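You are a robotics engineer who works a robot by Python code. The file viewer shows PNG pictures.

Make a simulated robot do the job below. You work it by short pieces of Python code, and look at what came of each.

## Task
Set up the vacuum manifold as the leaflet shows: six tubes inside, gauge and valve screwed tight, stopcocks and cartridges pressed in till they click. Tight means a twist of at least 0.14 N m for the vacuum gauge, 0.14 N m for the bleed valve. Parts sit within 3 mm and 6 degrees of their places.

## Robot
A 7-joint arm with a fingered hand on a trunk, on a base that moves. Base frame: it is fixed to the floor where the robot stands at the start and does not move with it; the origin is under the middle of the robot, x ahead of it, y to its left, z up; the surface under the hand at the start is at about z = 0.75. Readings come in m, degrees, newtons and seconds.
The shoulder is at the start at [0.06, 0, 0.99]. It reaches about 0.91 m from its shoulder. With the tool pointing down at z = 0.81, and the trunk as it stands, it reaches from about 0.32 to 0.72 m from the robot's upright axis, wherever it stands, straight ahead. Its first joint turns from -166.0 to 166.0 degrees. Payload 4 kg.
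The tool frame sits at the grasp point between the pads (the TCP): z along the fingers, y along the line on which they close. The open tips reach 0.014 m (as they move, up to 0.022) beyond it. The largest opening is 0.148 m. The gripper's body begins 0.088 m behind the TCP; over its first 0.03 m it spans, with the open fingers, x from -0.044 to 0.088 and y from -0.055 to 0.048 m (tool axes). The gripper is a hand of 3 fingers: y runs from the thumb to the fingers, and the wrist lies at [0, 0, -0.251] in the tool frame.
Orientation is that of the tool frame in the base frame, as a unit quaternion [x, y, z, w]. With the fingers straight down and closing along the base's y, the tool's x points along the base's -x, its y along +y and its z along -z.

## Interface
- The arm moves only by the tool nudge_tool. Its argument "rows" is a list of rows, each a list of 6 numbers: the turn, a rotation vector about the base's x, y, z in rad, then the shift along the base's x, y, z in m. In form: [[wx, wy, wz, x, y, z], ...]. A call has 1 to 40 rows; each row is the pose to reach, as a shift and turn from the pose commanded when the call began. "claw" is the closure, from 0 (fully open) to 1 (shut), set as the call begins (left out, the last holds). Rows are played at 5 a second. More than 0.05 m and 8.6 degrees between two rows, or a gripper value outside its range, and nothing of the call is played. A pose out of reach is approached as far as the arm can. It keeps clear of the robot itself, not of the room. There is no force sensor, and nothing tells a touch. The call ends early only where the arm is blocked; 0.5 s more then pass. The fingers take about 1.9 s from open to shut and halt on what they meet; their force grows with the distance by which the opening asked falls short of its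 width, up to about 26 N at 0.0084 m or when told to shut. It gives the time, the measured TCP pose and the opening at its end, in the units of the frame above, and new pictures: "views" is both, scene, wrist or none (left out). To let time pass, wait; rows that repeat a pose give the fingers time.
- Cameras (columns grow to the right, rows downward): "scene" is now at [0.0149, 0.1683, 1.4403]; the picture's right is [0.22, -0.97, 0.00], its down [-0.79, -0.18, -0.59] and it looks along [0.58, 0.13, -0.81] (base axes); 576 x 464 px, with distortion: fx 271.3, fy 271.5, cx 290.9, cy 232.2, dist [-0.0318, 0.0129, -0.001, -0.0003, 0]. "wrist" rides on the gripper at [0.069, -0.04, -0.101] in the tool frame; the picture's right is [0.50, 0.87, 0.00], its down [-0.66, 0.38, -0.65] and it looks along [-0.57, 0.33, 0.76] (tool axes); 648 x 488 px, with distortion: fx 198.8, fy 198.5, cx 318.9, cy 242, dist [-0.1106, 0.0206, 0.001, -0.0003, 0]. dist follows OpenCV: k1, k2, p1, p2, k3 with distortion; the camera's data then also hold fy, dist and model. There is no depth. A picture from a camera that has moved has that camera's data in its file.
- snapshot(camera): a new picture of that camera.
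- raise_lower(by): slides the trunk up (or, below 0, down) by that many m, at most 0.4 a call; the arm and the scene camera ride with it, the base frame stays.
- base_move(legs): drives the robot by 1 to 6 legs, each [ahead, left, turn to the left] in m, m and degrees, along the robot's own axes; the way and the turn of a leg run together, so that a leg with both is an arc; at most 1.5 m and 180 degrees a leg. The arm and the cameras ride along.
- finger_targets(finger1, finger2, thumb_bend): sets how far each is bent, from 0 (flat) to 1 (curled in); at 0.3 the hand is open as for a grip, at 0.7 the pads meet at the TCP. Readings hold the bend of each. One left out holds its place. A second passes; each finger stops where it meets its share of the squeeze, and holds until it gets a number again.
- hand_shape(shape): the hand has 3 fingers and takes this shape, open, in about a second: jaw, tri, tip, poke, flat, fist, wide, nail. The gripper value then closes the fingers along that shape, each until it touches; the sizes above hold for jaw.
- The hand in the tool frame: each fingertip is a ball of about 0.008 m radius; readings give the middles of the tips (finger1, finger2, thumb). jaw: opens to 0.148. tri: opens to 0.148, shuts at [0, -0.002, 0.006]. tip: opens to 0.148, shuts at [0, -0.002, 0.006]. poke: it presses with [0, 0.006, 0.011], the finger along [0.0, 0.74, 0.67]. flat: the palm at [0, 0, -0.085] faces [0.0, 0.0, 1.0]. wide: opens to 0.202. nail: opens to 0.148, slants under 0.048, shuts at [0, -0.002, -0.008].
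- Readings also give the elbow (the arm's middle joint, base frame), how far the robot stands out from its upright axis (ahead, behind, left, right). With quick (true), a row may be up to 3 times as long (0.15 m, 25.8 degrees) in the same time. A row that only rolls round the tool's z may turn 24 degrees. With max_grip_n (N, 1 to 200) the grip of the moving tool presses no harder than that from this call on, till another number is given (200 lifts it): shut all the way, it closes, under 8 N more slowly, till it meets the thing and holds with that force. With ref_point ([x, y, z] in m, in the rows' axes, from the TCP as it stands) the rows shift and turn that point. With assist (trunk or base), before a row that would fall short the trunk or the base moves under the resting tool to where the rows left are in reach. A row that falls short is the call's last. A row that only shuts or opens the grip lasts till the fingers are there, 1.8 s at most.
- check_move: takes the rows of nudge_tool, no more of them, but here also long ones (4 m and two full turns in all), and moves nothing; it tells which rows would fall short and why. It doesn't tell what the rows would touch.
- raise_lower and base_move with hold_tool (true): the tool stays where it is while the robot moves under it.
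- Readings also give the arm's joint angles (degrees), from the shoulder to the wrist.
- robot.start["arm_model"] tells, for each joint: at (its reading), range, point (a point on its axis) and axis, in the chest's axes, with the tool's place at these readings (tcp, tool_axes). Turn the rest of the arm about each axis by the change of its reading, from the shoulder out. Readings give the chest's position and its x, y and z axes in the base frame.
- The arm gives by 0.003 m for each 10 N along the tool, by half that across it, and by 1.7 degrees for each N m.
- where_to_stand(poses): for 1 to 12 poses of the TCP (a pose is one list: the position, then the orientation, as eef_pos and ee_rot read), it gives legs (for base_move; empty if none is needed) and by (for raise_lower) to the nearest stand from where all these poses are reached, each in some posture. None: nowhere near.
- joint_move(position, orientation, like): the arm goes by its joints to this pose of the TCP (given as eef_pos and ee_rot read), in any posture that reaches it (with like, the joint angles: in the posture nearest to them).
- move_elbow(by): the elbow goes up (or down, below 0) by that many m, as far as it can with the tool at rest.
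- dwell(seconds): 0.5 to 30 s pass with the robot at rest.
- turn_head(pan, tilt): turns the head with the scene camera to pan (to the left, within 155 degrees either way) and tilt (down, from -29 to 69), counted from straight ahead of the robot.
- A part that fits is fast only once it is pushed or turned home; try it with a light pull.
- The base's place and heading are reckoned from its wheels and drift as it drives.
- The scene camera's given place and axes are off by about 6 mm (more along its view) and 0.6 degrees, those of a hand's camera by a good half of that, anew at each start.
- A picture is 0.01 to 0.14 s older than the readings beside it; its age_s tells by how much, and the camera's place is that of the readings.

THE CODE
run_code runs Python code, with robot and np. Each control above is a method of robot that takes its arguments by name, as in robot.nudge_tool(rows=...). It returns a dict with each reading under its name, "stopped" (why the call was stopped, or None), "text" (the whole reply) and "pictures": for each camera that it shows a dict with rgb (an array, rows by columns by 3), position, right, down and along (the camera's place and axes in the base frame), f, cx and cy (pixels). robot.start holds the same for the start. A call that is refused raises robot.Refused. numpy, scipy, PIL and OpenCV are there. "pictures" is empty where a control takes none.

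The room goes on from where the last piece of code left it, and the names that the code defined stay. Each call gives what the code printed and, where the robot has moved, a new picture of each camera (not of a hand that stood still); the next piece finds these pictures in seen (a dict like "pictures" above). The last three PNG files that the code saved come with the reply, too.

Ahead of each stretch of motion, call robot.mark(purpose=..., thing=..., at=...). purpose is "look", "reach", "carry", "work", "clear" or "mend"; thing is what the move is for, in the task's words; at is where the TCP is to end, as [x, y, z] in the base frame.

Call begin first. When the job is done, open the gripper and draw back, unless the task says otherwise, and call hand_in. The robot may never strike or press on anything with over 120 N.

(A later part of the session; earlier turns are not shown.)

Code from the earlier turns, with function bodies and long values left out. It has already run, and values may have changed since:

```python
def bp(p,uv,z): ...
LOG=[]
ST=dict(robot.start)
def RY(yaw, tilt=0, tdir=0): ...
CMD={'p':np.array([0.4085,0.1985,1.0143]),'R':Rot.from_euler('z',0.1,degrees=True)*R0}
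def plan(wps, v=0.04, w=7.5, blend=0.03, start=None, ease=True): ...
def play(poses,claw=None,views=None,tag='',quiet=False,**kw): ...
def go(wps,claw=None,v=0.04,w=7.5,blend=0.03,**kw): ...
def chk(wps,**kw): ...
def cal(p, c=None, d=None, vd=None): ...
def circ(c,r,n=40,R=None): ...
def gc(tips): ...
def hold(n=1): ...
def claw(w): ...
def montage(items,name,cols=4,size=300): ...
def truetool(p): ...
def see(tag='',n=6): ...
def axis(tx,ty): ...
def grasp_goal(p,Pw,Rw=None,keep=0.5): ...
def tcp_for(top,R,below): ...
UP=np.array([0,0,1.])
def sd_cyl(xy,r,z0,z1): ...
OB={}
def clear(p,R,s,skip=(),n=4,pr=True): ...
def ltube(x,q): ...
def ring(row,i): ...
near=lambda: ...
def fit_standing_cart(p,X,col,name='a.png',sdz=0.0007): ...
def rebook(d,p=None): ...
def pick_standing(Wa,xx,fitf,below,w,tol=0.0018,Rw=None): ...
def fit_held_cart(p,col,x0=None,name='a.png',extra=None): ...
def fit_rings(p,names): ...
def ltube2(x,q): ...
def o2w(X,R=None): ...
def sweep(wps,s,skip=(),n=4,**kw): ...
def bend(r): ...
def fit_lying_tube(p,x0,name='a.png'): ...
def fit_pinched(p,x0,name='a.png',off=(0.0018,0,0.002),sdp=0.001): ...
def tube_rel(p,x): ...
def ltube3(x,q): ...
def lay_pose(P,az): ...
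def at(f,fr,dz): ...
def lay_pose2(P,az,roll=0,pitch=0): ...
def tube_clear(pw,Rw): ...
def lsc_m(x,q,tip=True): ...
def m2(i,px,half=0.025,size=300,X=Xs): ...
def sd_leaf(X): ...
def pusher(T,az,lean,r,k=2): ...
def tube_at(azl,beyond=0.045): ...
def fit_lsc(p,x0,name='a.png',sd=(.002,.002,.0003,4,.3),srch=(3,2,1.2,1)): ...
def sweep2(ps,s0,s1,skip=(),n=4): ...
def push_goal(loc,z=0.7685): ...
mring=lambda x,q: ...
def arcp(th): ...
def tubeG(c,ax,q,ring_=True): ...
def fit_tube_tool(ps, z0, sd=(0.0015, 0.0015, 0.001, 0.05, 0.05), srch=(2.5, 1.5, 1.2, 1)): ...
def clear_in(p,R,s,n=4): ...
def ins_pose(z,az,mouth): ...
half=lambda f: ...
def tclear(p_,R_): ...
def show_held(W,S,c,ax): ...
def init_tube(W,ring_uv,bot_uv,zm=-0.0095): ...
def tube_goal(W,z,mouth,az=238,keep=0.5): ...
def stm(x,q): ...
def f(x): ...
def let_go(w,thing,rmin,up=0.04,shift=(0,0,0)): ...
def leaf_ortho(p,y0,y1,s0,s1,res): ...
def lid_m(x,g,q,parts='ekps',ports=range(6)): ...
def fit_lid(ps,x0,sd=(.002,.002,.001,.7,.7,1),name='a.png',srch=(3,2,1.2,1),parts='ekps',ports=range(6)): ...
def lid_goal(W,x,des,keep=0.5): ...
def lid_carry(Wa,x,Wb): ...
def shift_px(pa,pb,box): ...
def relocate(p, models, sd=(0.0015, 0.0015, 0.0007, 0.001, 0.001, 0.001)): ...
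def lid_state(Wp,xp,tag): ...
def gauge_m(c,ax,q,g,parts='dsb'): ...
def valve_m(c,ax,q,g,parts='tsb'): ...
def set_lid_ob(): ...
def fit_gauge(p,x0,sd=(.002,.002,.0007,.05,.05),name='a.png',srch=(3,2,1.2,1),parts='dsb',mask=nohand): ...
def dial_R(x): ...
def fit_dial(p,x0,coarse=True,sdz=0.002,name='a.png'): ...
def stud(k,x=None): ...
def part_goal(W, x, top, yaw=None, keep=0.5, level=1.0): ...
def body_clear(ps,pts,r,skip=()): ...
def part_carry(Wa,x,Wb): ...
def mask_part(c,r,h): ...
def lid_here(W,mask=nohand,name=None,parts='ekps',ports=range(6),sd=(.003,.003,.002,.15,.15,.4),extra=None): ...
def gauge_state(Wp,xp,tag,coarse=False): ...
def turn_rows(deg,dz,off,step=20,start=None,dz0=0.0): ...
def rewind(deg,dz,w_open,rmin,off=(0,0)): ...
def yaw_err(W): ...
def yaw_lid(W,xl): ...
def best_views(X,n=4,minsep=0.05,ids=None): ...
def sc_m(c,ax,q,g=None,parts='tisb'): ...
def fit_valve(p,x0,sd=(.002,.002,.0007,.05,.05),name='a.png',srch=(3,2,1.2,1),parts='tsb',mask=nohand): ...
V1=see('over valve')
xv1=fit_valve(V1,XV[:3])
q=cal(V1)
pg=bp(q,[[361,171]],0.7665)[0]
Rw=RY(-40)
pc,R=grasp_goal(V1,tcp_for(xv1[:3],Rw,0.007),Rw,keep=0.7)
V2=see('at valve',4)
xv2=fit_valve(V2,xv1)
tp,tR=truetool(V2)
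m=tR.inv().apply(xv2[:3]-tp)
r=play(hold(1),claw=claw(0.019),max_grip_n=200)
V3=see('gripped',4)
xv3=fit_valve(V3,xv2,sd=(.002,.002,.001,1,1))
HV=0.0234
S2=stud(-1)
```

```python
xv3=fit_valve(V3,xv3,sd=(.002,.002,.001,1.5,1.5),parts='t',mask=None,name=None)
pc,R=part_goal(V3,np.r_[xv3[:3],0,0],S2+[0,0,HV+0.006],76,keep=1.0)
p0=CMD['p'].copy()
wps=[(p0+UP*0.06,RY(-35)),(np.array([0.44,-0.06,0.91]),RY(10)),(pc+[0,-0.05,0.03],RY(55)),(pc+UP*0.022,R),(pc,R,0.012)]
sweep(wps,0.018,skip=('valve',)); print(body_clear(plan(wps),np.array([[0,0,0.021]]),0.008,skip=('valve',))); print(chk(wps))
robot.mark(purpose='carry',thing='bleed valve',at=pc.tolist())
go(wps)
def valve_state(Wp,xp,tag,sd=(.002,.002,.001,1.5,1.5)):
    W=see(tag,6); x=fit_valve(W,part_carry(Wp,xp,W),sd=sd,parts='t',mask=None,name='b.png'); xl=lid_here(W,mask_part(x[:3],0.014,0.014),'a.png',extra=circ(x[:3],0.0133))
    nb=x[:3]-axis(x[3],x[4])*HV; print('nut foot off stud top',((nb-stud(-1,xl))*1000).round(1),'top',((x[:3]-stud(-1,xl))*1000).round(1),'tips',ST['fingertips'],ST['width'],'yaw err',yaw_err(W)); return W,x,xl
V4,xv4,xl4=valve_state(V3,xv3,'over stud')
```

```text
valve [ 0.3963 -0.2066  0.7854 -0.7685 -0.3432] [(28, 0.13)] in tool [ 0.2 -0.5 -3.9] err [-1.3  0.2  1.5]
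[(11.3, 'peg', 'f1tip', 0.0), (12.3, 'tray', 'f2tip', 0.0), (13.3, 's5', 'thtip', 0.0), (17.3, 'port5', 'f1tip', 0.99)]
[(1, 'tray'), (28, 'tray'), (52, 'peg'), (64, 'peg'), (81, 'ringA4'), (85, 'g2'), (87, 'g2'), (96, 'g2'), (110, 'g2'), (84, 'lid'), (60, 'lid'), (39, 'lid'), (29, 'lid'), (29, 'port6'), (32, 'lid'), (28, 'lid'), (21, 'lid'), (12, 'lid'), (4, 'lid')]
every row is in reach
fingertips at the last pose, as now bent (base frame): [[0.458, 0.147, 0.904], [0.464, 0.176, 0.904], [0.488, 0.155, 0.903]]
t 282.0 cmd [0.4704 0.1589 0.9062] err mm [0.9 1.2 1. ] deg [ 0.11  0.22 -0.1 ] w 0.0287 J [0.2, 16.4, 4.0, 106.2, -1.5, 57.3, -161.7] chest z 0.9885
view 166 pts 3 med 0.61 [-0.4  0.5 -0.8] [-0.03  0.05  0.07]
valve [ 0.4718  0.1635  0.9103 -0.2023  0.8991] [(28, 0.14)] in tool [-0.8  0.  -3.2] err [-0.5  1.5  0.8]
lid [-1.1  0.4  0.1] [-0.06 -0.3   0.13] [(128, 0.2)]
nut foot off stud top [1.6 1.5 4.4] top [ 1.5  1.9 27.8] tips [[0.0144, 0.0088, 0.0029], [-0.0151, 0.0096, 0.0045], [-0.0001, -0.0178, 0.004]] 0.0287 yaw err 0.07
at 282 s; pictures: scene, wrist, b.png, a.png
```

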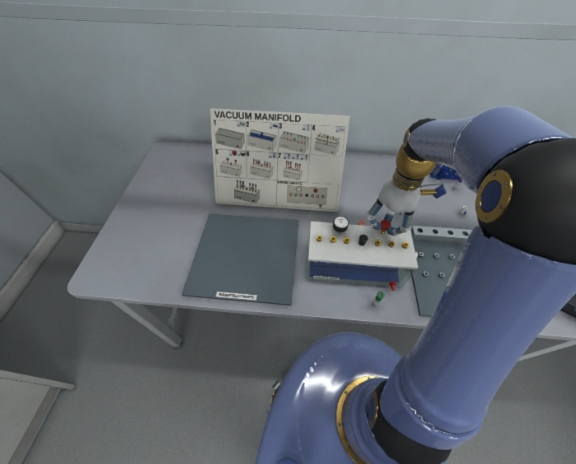

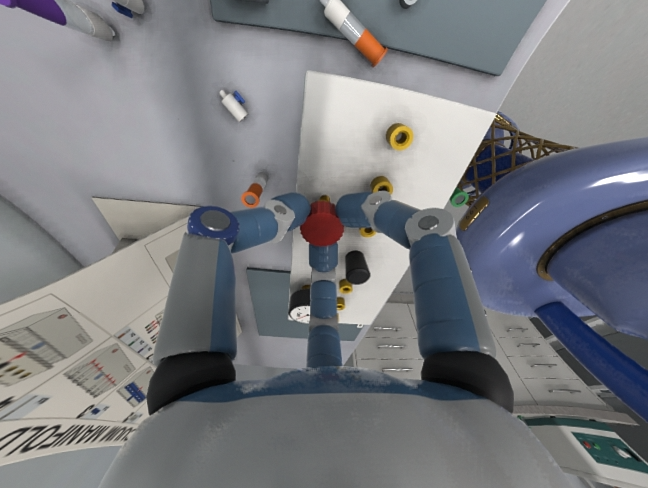

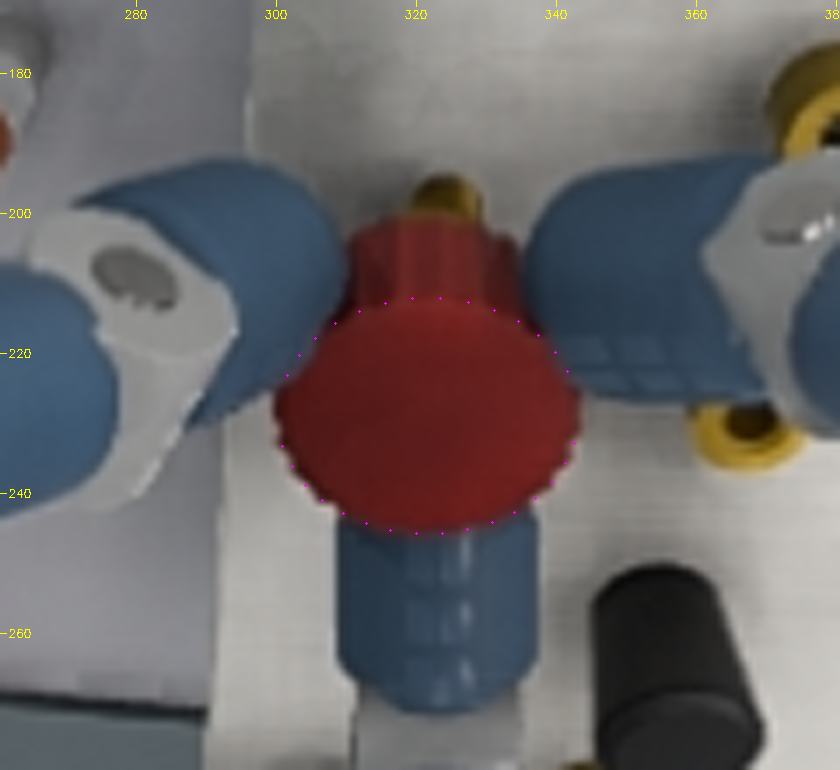

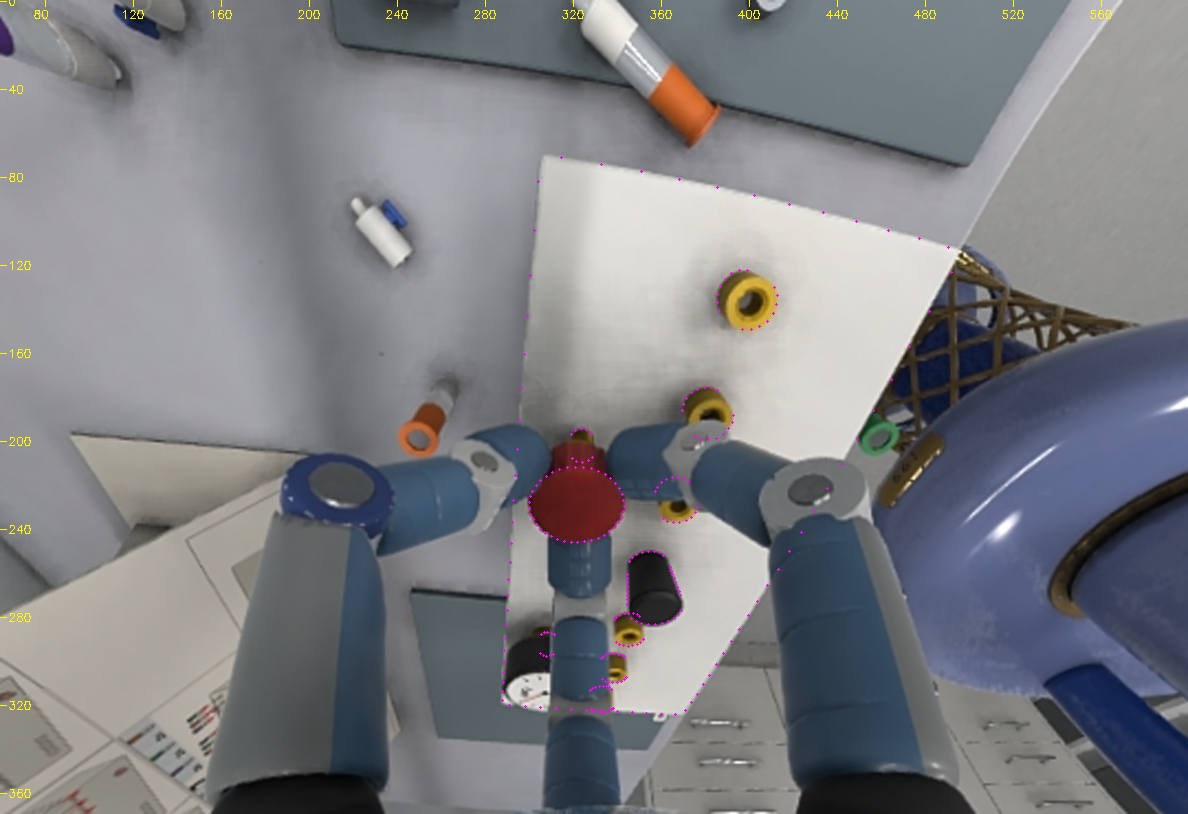

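```python
S2=stud(-1,xl4)
pc,R=part_goal(V4,np.r_[xv4[:3],xv4[3:]*0.5],S2+[0,0,HV+0.002],None,0.75)
print((pc-CMD['p'])*1000)
robot.mark(purpose='carry',thing='bleed valve',at=(pc-UP*0.007).tolist())
play([(pc,R),(pc-UP*0.002,R),(pc-UP*0.0045,R),(pc-UP*0.007,R)])
V5,xv5,xl5v=valve_state(V4,xv4,'on stud')
```

```text
[-1.63334365 -1.49349431 -2.16539569]
t 283.1 cmd [0.4687 0.1575 0.897 ] err mm [-0.  -0.1  2.4] deg [ 0.24  0.13 -0.1 ] w 0.0287 J [0.9, 16.7, 4.1, 107.6, -0.9, 55.7, -162.7] chest z 0.9885
view 167 pts 3 med 0.55 [-0.7 -0.  -0.3] [-0.02  0.04  0.08]
valve [ 0.4696  0.1623  0.9015 -0.7765 -0.0322] [(28, 0.12)] in tool [-1.4  0.1 -2.9] err [-1.3  1.2  1.6]
lid [-0.9  0.8  0.5] [-0.09 -0.37  0.05] [(119, 0.24)]
nut foot off stud top [-0.5  0.3 -4.9] top [-0.9  0.3 18.5] tips [[0.0144, 0.0088, 0.0029], [-0.0159, 0.0086, 0.0042], [-0.0001, -0.0178, 0.004]] 0.0287 yaw err 0.06
at 283 s; pictures: scene, wrist, b.png, a.png
```

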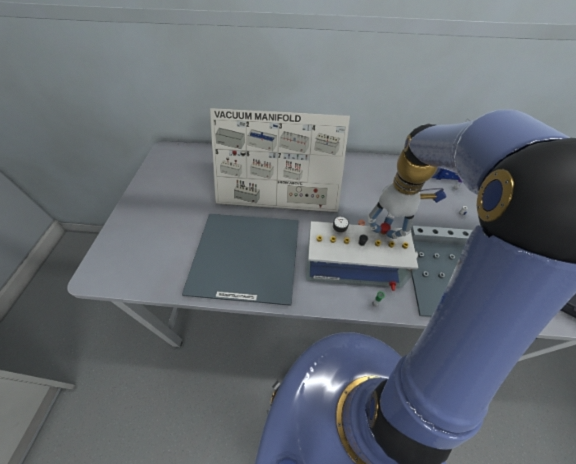

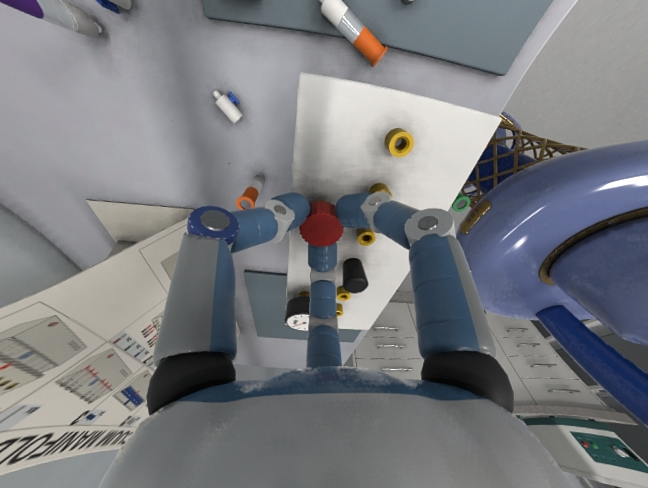

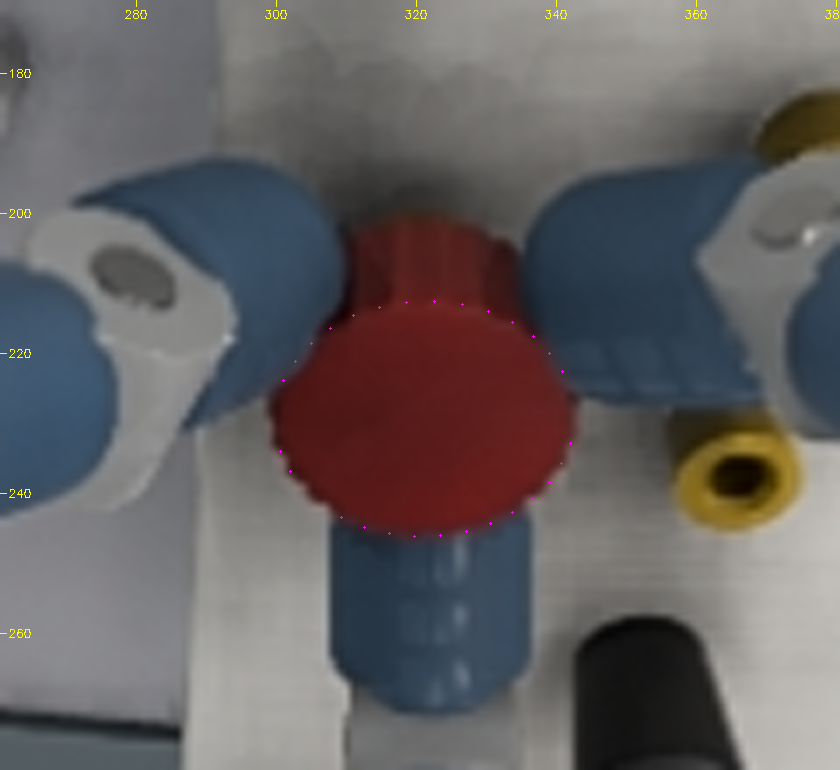

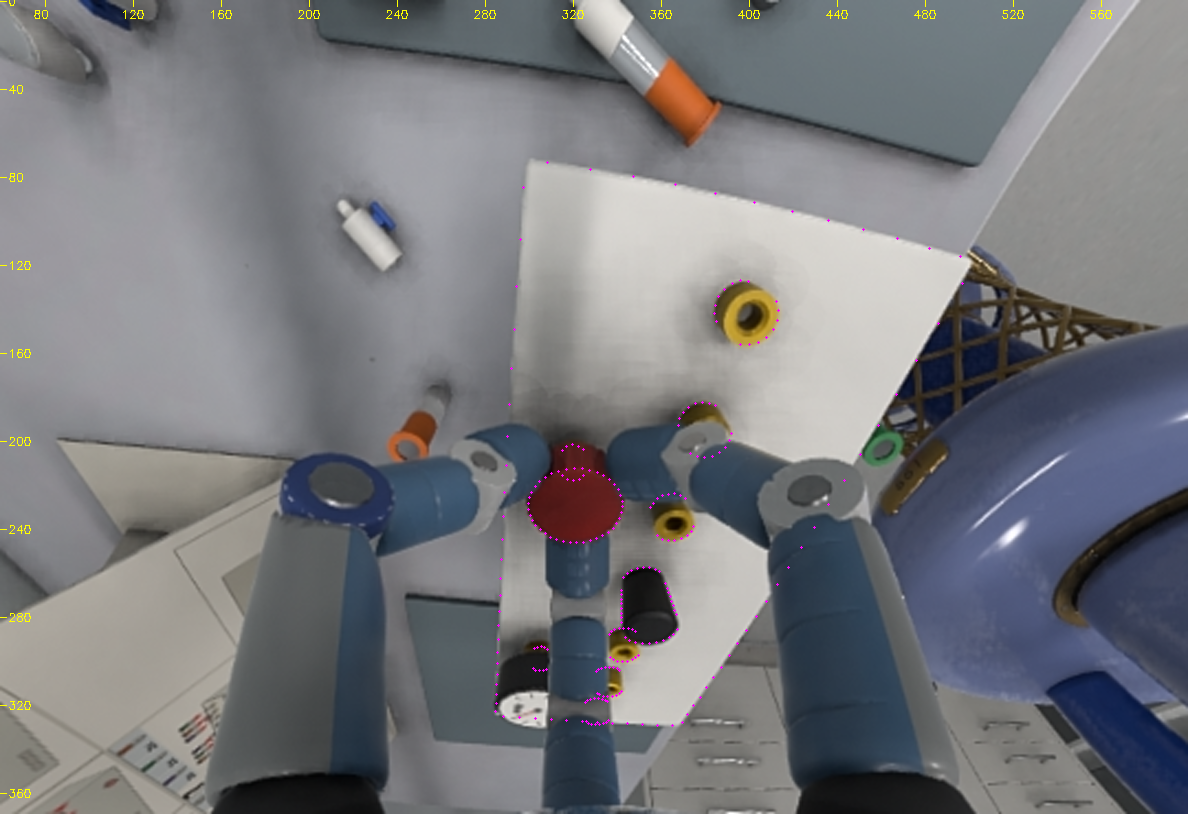

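```python
for y in range(76,-280,-40): print(y,clear(*o2w(CMD['p']-UP*0.005,RY(y)),0.028,skip=('valve',),pr=False)[0],end='; ')
print()
p1=CMD['p']-UP*0.0015+[0.0003,-0.0002,0]
ps=[(p1,CMD['R'])]+turn_rows(-360,-0.0005,(-0.0008,0.0),start=(p1,CMD['R']))
robot.mark(purpose='work',thing='bleed valve',at=ps[-1][0].tolist())
play(ps,max_grip_n=14)
V6,xv6,xl6v=valve_state(V5,xv5,'stroke 1',sd=(.002,.002,.001,.3,.3))
```

```text
76 (0.5, 'port5', 'f1tip'); 36 (4.6, 'port5', 'f1tip'); -4 (1.5, 'port4', 'f1tip'); -44 (0.5, 'port5', 'thtip'); -84 (4.6, 'port5', 'thtip'); -124 (1.5, 'port4', 'thtip'); -164 (0.5, 'port5', 'f2tip'); -204 (4.6, 'port5', 'f2tip'); -244 (1.5, 'port4', 'f2tip'); 
t 287.3 cmd [0.469  0.1573 0.895 ] err mm [-0.6 -0.1  2.1] deg [ 0.22 -0.03  0.06] w 0.0291 J [-54.1, 32.4, -67.6, 107.8, 34.2, 63.1, 166.9] chest z 0.9888
view 168 pts 3 med 3.77 [-0.1 -0.5 -0.1] [0.   0.03 0.03]
valve [ 0.4699  0.1617  0.9    -0.9612 -0.0939] [(26, 0.13)] in tool [-1.1 -0.4 -3. ] err [-1.5  1.3  1.9]
lid [-0.7  0.9  1.1] [ 0.04 -0.41 -0.35] [(117, 0.14)]
nut foot off stud top [-0.   0.  -6.9] top [-0.4  0.  16.5] tips [[0.0144, 0.0088, 0.0029], [-0.0166, 0.0091, 0.0045], [-0.0008, -0.0191, 0.0043]] 0.0291 yaw err 0.07
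at 287 s; pictures: scene, wrist, b.png, a.png
```

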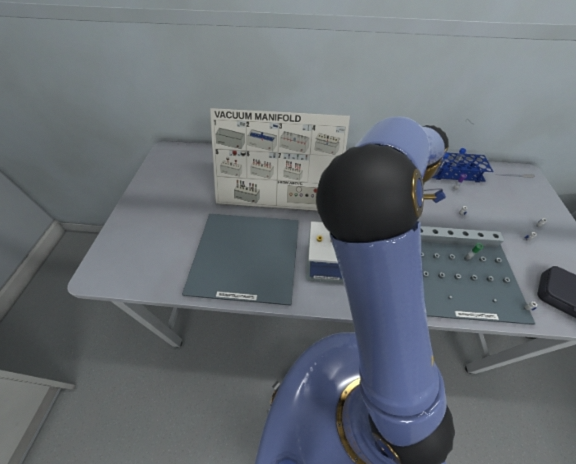

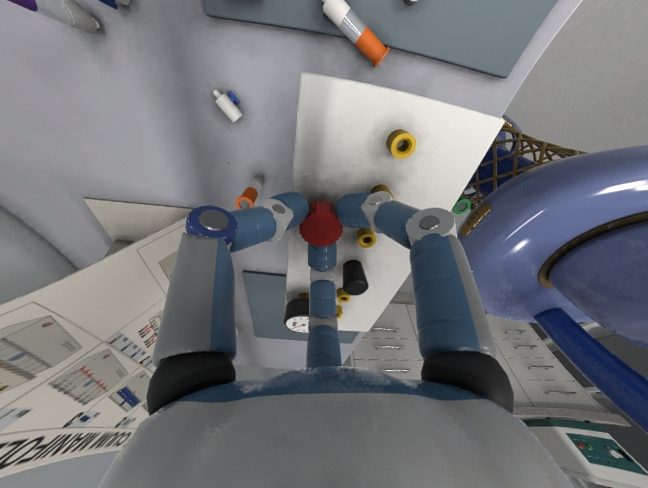

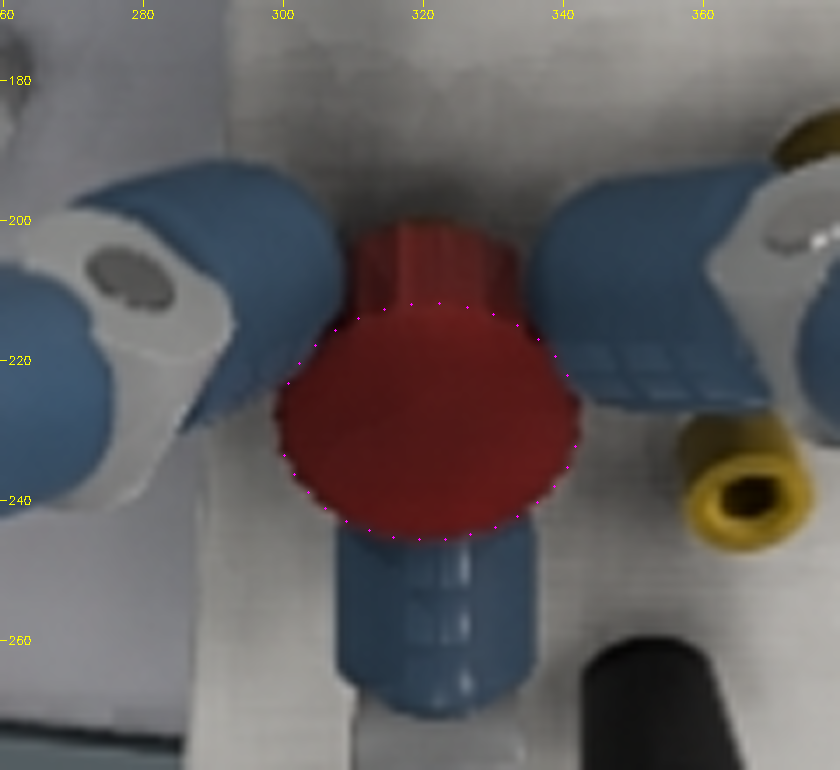

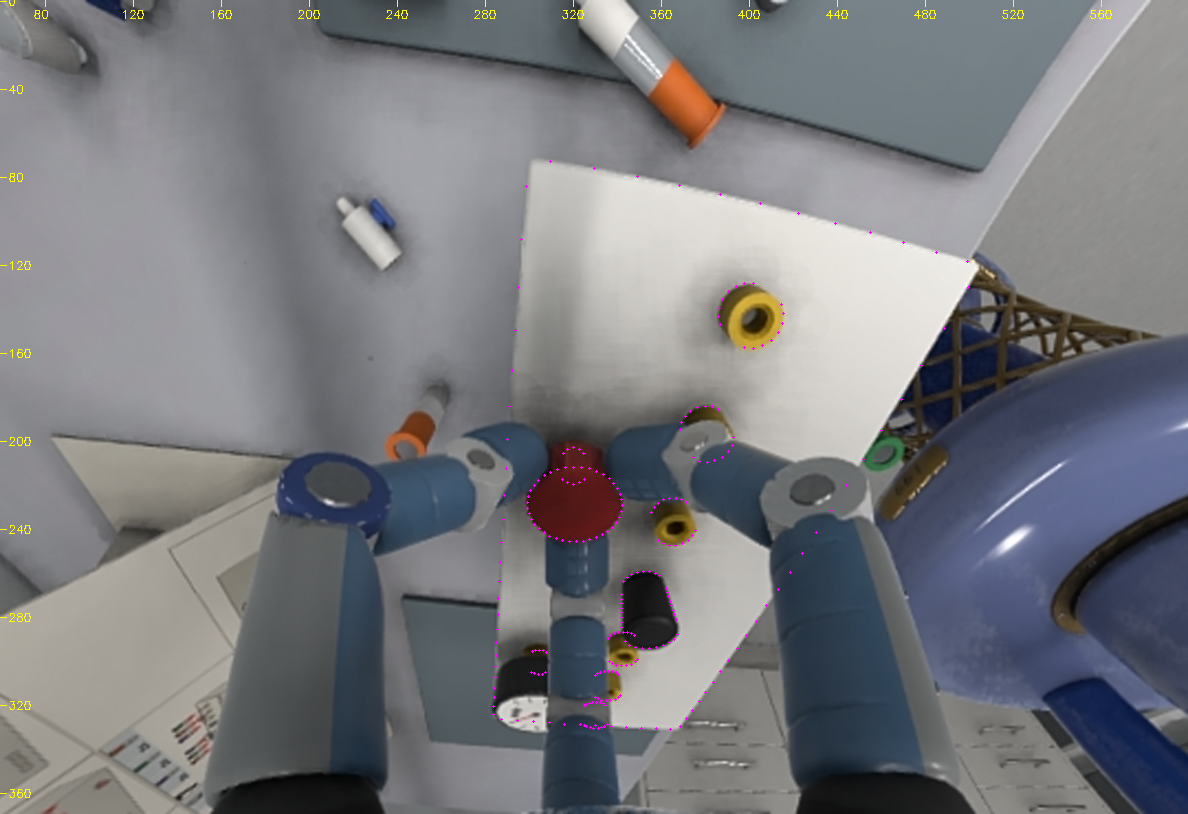

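```python
robot.mark(purpose='work',thing='bleed valve',at=CMD['p'].tolist())
if rewind(360,0.0005,0.039,0.0235,(-0.0008,0.0)):
    V7,xv7,xl7v=valve_state(V6,np.r_[xv6[:3],0,0],'rewound',sd=(.002,.002,.001,.1,.1))
    tp,tR=truetool(V7); m=tR.inv().apply(stud(-1,xl7v)+UP*0.017-tp); print('stud axis in tool',(m*1000).round(1))
```

```text
[[0.0228, 0.0127, 0.0056], [-0.0229, 0.0143, 0.0066], [0.0, -0.0266, 0.006]] 0.0266
t 292.6 cmd [0.469  0.1573 0.8955] err mm [ 0.4 -0.9  1.4] deg [0.02 0.4  0.22] w 0.0383 J [-1.4, 17.0, 1.3, 107.5, -0.1, 55.6, -163.6] chest z 0.9889
view 169 pts 3 med 0.73 [-0.7  0.   0.2] [0.02 0.03 0.1 ]
valve [0.4696 0.162  0.899  0.2174 0.226 ] [(30, 0.14)] in tool [-1.7  0.2 -2.4] err [-1.5  0.7  1. ]
lid [-1.4  0.4  0.1] [-0.08 -0.39  0.09] [(124, 0.15)]
nut foot off stud top [-0.5  0.3 -7. ] top [-0.4  0.4 16.4] tips [[0.0239, 0.0134, 0.0058], [-0.0235, 0.0136, 0.0065], [0.0, -0.0266, 0.006]] 0.0383 yaw err 0.26
stud axis in tool [-1.4 -0.2 -3.1]
at 293 s; pictures: scene, wrist, b.png, a.png
```

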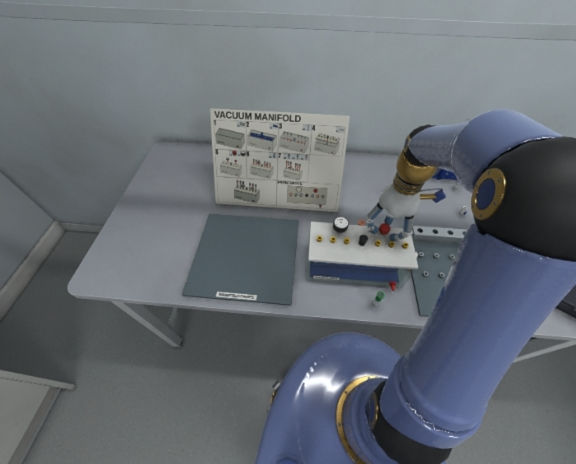

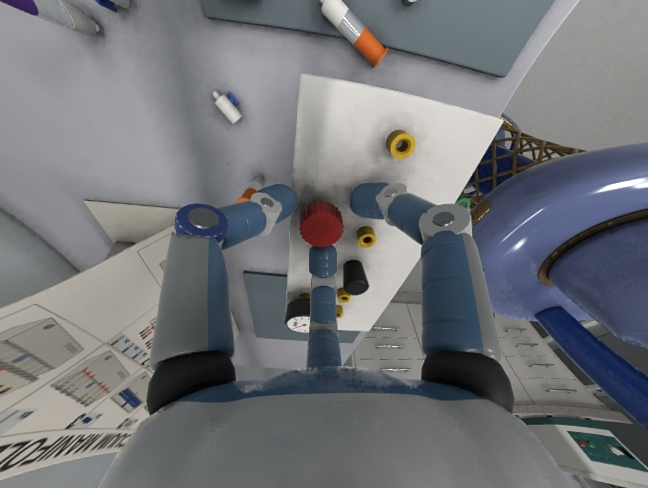

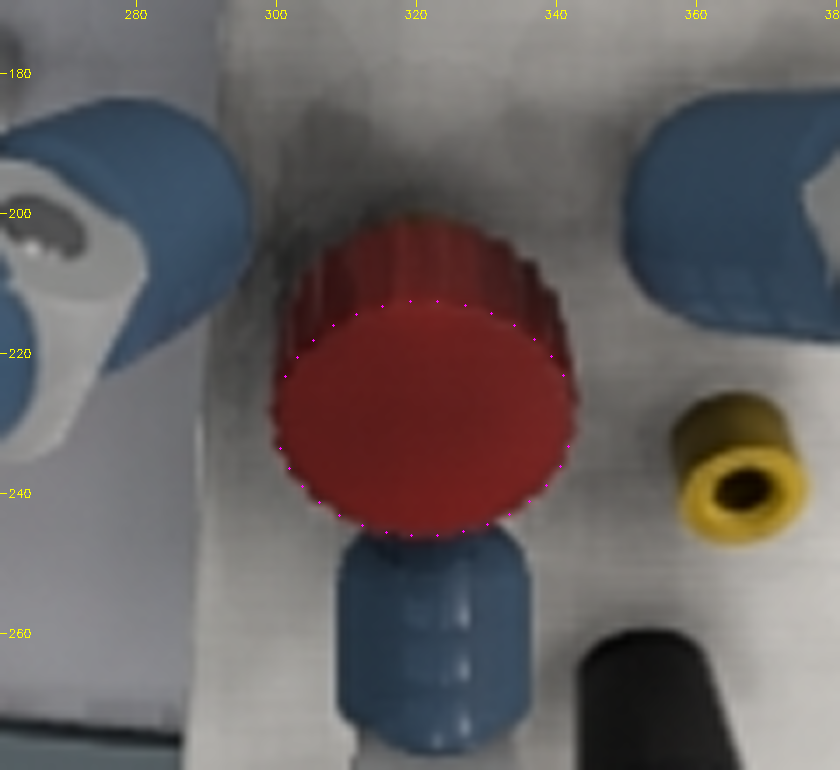

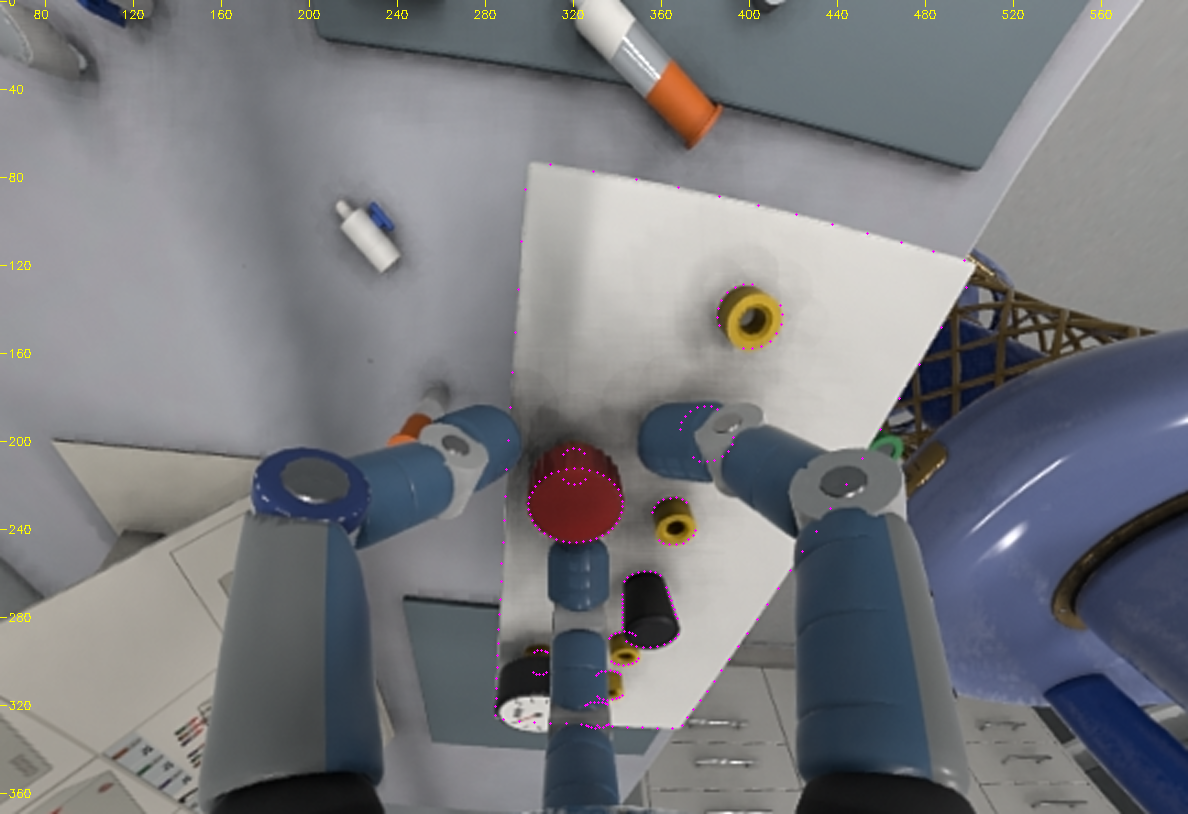

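```python
r=play([(CMD['p']+CMD['R'].apply([-0.0008,0,0]),CMD['R'])],claw=claw(0.018),max_grip_n=14,quiet=True); print(r['fingertips'],r['width'])
play(turn_rows(-360,-0.0012,(-0.0005,0.0)))
V8,xv8,xl8v=valve_state(V7,xv7,'stroke 2',sd=(.002,.002,.001,.1,.1))
```

```text
[[0.015, 0.0089, 0.0044], [-0.0168, 0.0102, 0.0055], [0.0005, -0.0194, 0.0051]] 0.0255
t 297.9 cmd [0.4692 0.158  0.8943] err mm [-0.7 -0.   1.3] deg [0.16 0.22 0.06] w 0.0254 J [-54.7, 33.3, -68.4, 107.7, 35.0, 63.7, 166.4] chest z 0.9908
view 170 pts 4 med 0.35 [-1.4  0.2  0.6] [0.03 0.03 0.13]
valve [0.47   0.1624 0.8974 0.2121 0.2227] [(26, 0.14)] in tool [-0.8 -0.8 -2.3] err [-2.1  1.6  0.7]
lid [-1.5  0.6 -0.1] [-0.07 -0.47  0.43] [(120, 0.24)]
nut foot off stud top [-0.3  0.4 -8.4] top [-0.2  0.5 15. ] tips [[0.0139, 0.0099, 0.0054], [-0.0157, 0.0091, 0.0056], [0.0005, -0.0194, 0.0051]] 0.0254 yaw err 0.19
at 298 s; pictures: scene, wrist, b.png, a.png
```

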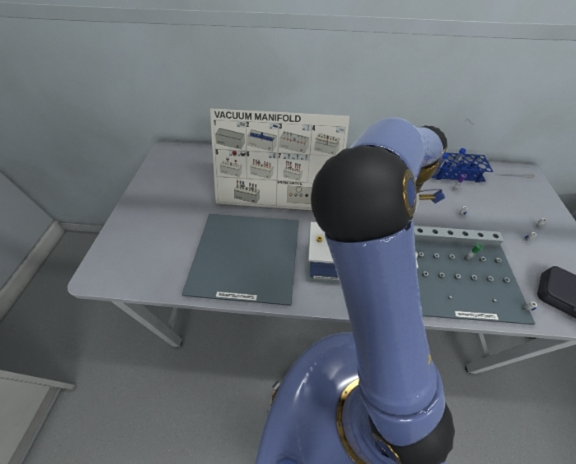

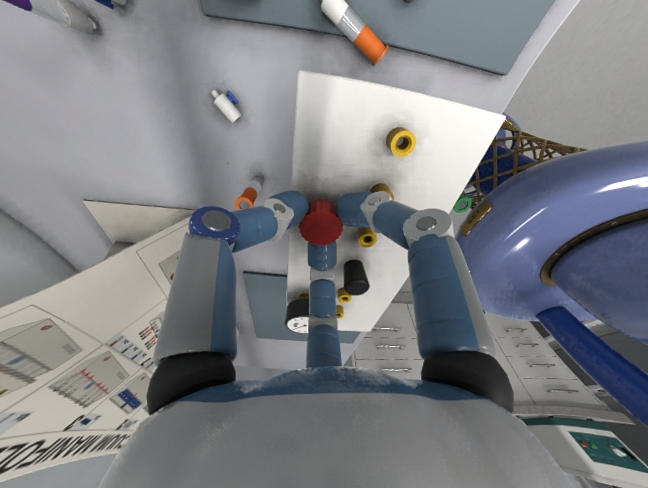

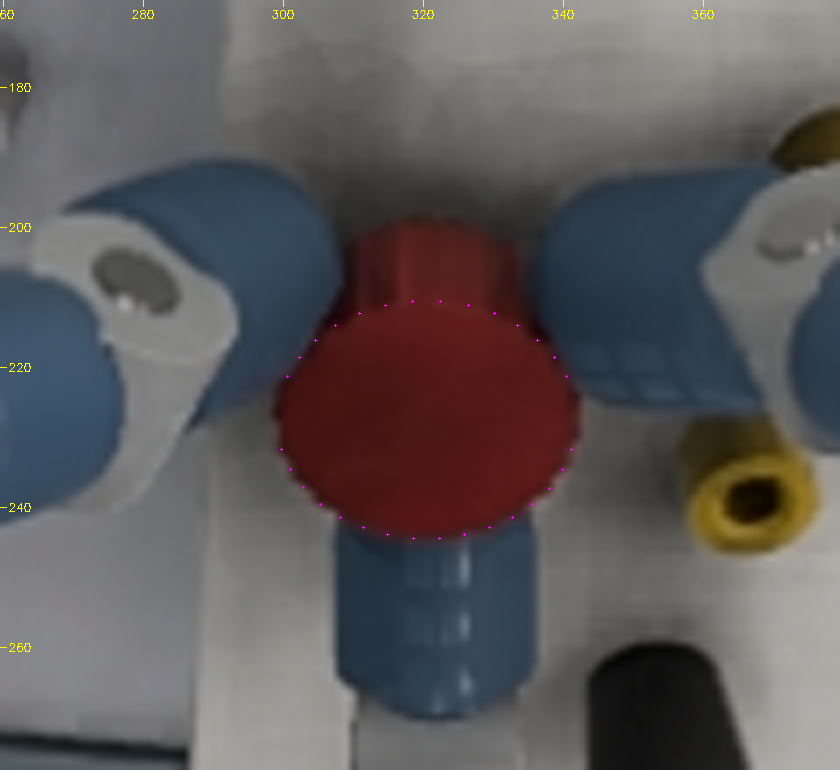

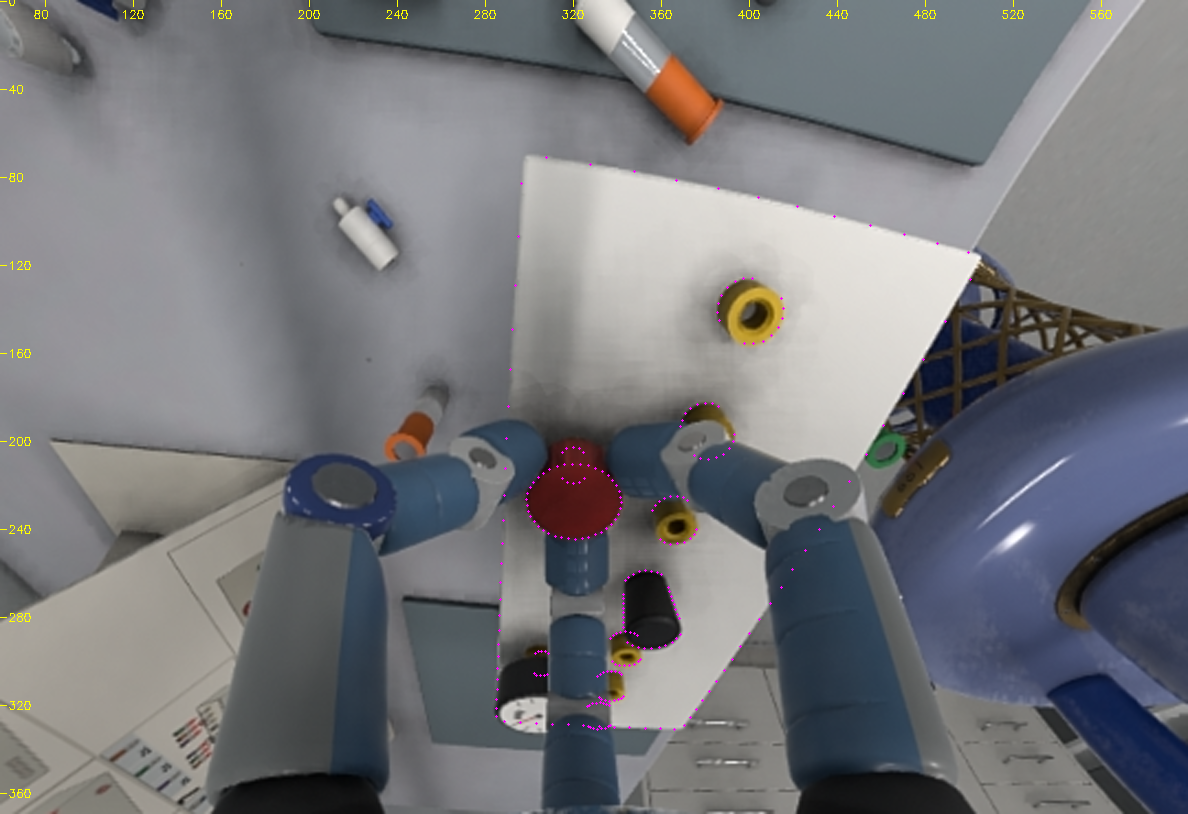

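```python
robot.mark(purpose='work',thing='bleed valve',at=CMD['p'].tolist())
if rewind(366,0.0,0.039,0.0235,(-0.0005,0.0)):
    V9,xv9,xl9v=valve_state(V8,np.r_[xv8[:3],0,0],'rewound',sd=(.002,.002,.001,.1,.1))
    tp,tR=truetool(V9); m=tR.inv().apply(stud(-1,xl9v)+UP*0.016-tp); print('stud axis in tool',(m*1000).round(1))
    d=np.clip((m-[-0.0004,-0.0002,0])*0.6,-0.001,0.001); d[2]=0
    r=play([(CMD['p']+CMD['R'].apply(d),CMD['R'])],claw=claw(0.018),max_grip_n=14,quiet=True); print(r['fingertips'],r['width'])
    play(turn_rows(-335,-0.0011,(-0.0005,-0.0002)))
    V10,xv10,xl10v=valve_state(V9,xv9,'stroke 3',sd=(.002,.002,.001,.1,.1)); print(ST["joints allow a turn about the tool's z of"])
```

```text
[[0.023, 0.0143, 0.0048], [-0.0233, 0.0131, 0.0068], [0.0003, -0.027, 0.0056]] 0.0269
t 302.8 cmd [0.4693 0.158  0.8943] err mm [1.4 0.2 0.6] deg [0.09 0.33 0.49] w 0.0392 J [-0.7, 17.2, 2.5, 107.6, -0.6, 55.3, -169.2] chest z 0.9904
view 171 pts 9 med 0.17 [ 0.2  0.5 -0.2] [0.03 0.02 0.09]
valve [ 0.4701  0.1625  0.8977 -0.0407  0.0795] [(30, 0.14)] in tool [-0.8  0.2 -2.5] err [-0.9  1.4  0.9]
lid [-1.1  0.5  0.6] [-0.1  -0.37  0.51] [(109, 0.14)]
nut foot off stud top [-0.6  0.5 -8.7] top [-0.6  0.5 14.7] tips [[0.024, 0.0138, 0.0062], [-0.0237, 0.014, 0.0061], [0.0006, -0.0279, 0.0065]] 0.0392 yaw err 0.56
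stud axis in tool [-0.4 -0.5 -3.8]
[[0.0157, 0.0085, 0.0044], [-0.0167, 0.0097, 0.0053], [0.0001, -0.0186, 0.0042]] 0.0254
t 307.7 cmd [0.4697 0.1579 0.8932] err mm [ 0.6 -0.1  1.5] deg [0.1  0.08 0.02] w 0.0254 J [-50.3, 28.8, -60.9, 107.9, 29.4, 60.5, 140.1] chest z 0.9909
view 172 pts 16 med 0.13 [-0.4  0.3 -0.6] [-0.04  0.05 -0.03]
valve [ 0.4686  0.1617  0.8965 -0.3834 -0.2334] [(30, 0.13)] in tool [-1.3  0.6 -2.8] err [-1.9  0.5  0.4]
lid [-2.2 -0.1  0.3] [-0.07 -0.4   0.44] [(88, 0.14)]
nut foot off stud top [-0.7  0.5 -9.8] top [-0.9  0.4 13.6] tips [[0.015, 0.0087, 0.0059], [-0.0166, 0.0085, 0.0052], [0.0001, -0.0186, 0.0042]] 0.0254 yaw err 0.11
[60.0, -340.0]
at 308 s; pictures: scene, wrist, b.png, a.png
```

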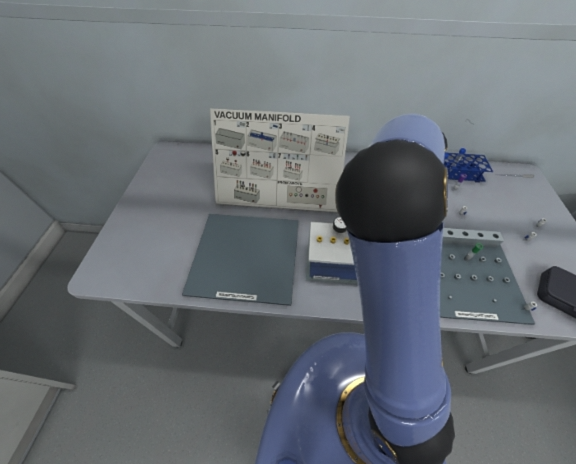

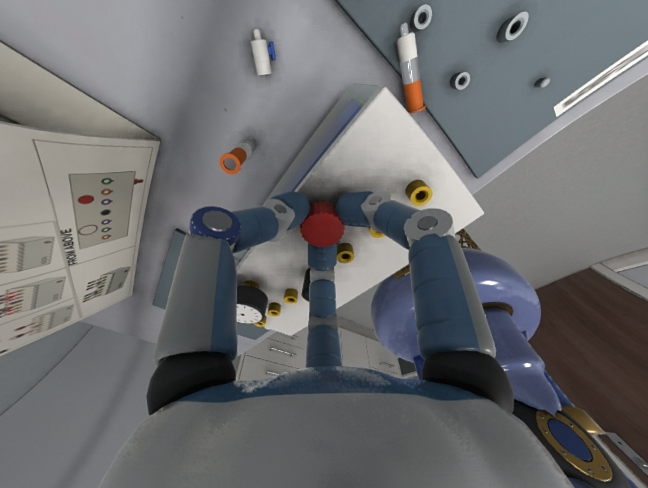

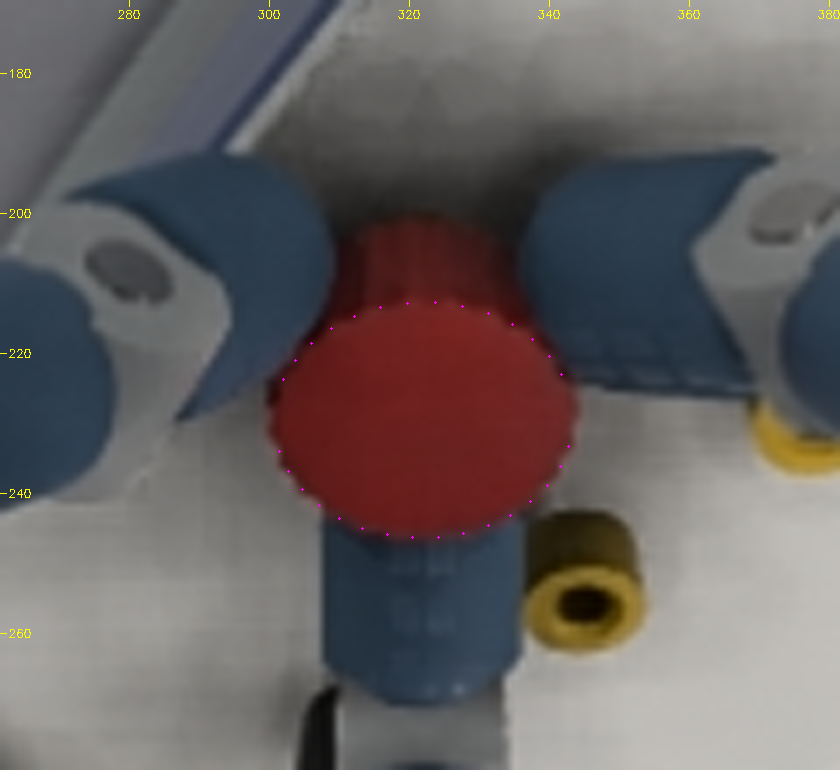

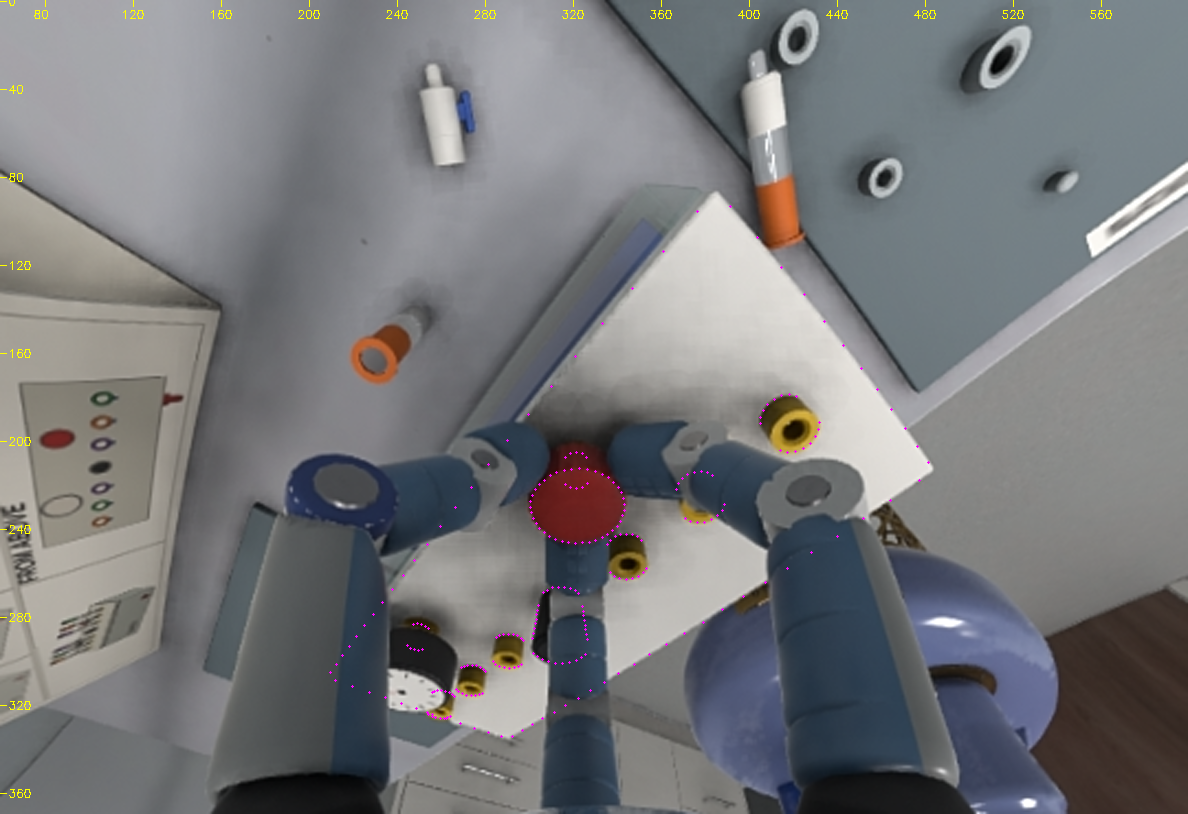

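```python
play(turn_rows(-50,0.0,(-0.0007,0.0002),step=10),max_grip_n=24)
V11,xv11,xl11v=valve_state(V10,xv10,'tighten',sd=(.002,.002,.001,.1,.1)); print(ST["joints allow a turn about the tool's z of"])
```

```text
t 309.2 cmd [0.4691 0.1578 0.8932] err mm [1.2 1.3 0.2] deg [ 0.27 -0.05  0.36] w 0.0254 J [-60.0, 48.6, -84.6, 107.9, 51.4, 74.4, 172.1] chest z 0.9908
view 173 pts 9 med 0.19 [-0.6  0.1 -0.2] [-0.02  0.04  0.1 ]
valve [ 0.4701  0.1625  0.8968 -0.2272 -0.2545] [(29, 0.15)] in tool [-0.2  0.9 -3.5] err [-0.1  1.8  0. ]
lid [-1.   1.1  0.4] [-0.14 -0.18  0.07] [(120, 0.17)]
nut foot off stud top [-0.2  0.3 -9.5] top [-0.3  0.2 13.9] tips [[0.0172, 0.0052, 0.0041], [-0.013, 0.0131, 0.005], [0.0001, -0.0171, 0.0045]] 0.0254 yaw err 0.44
[10.0, -360.0]
at 309 s; pictures: scene, wrist, b.png, a.png
```

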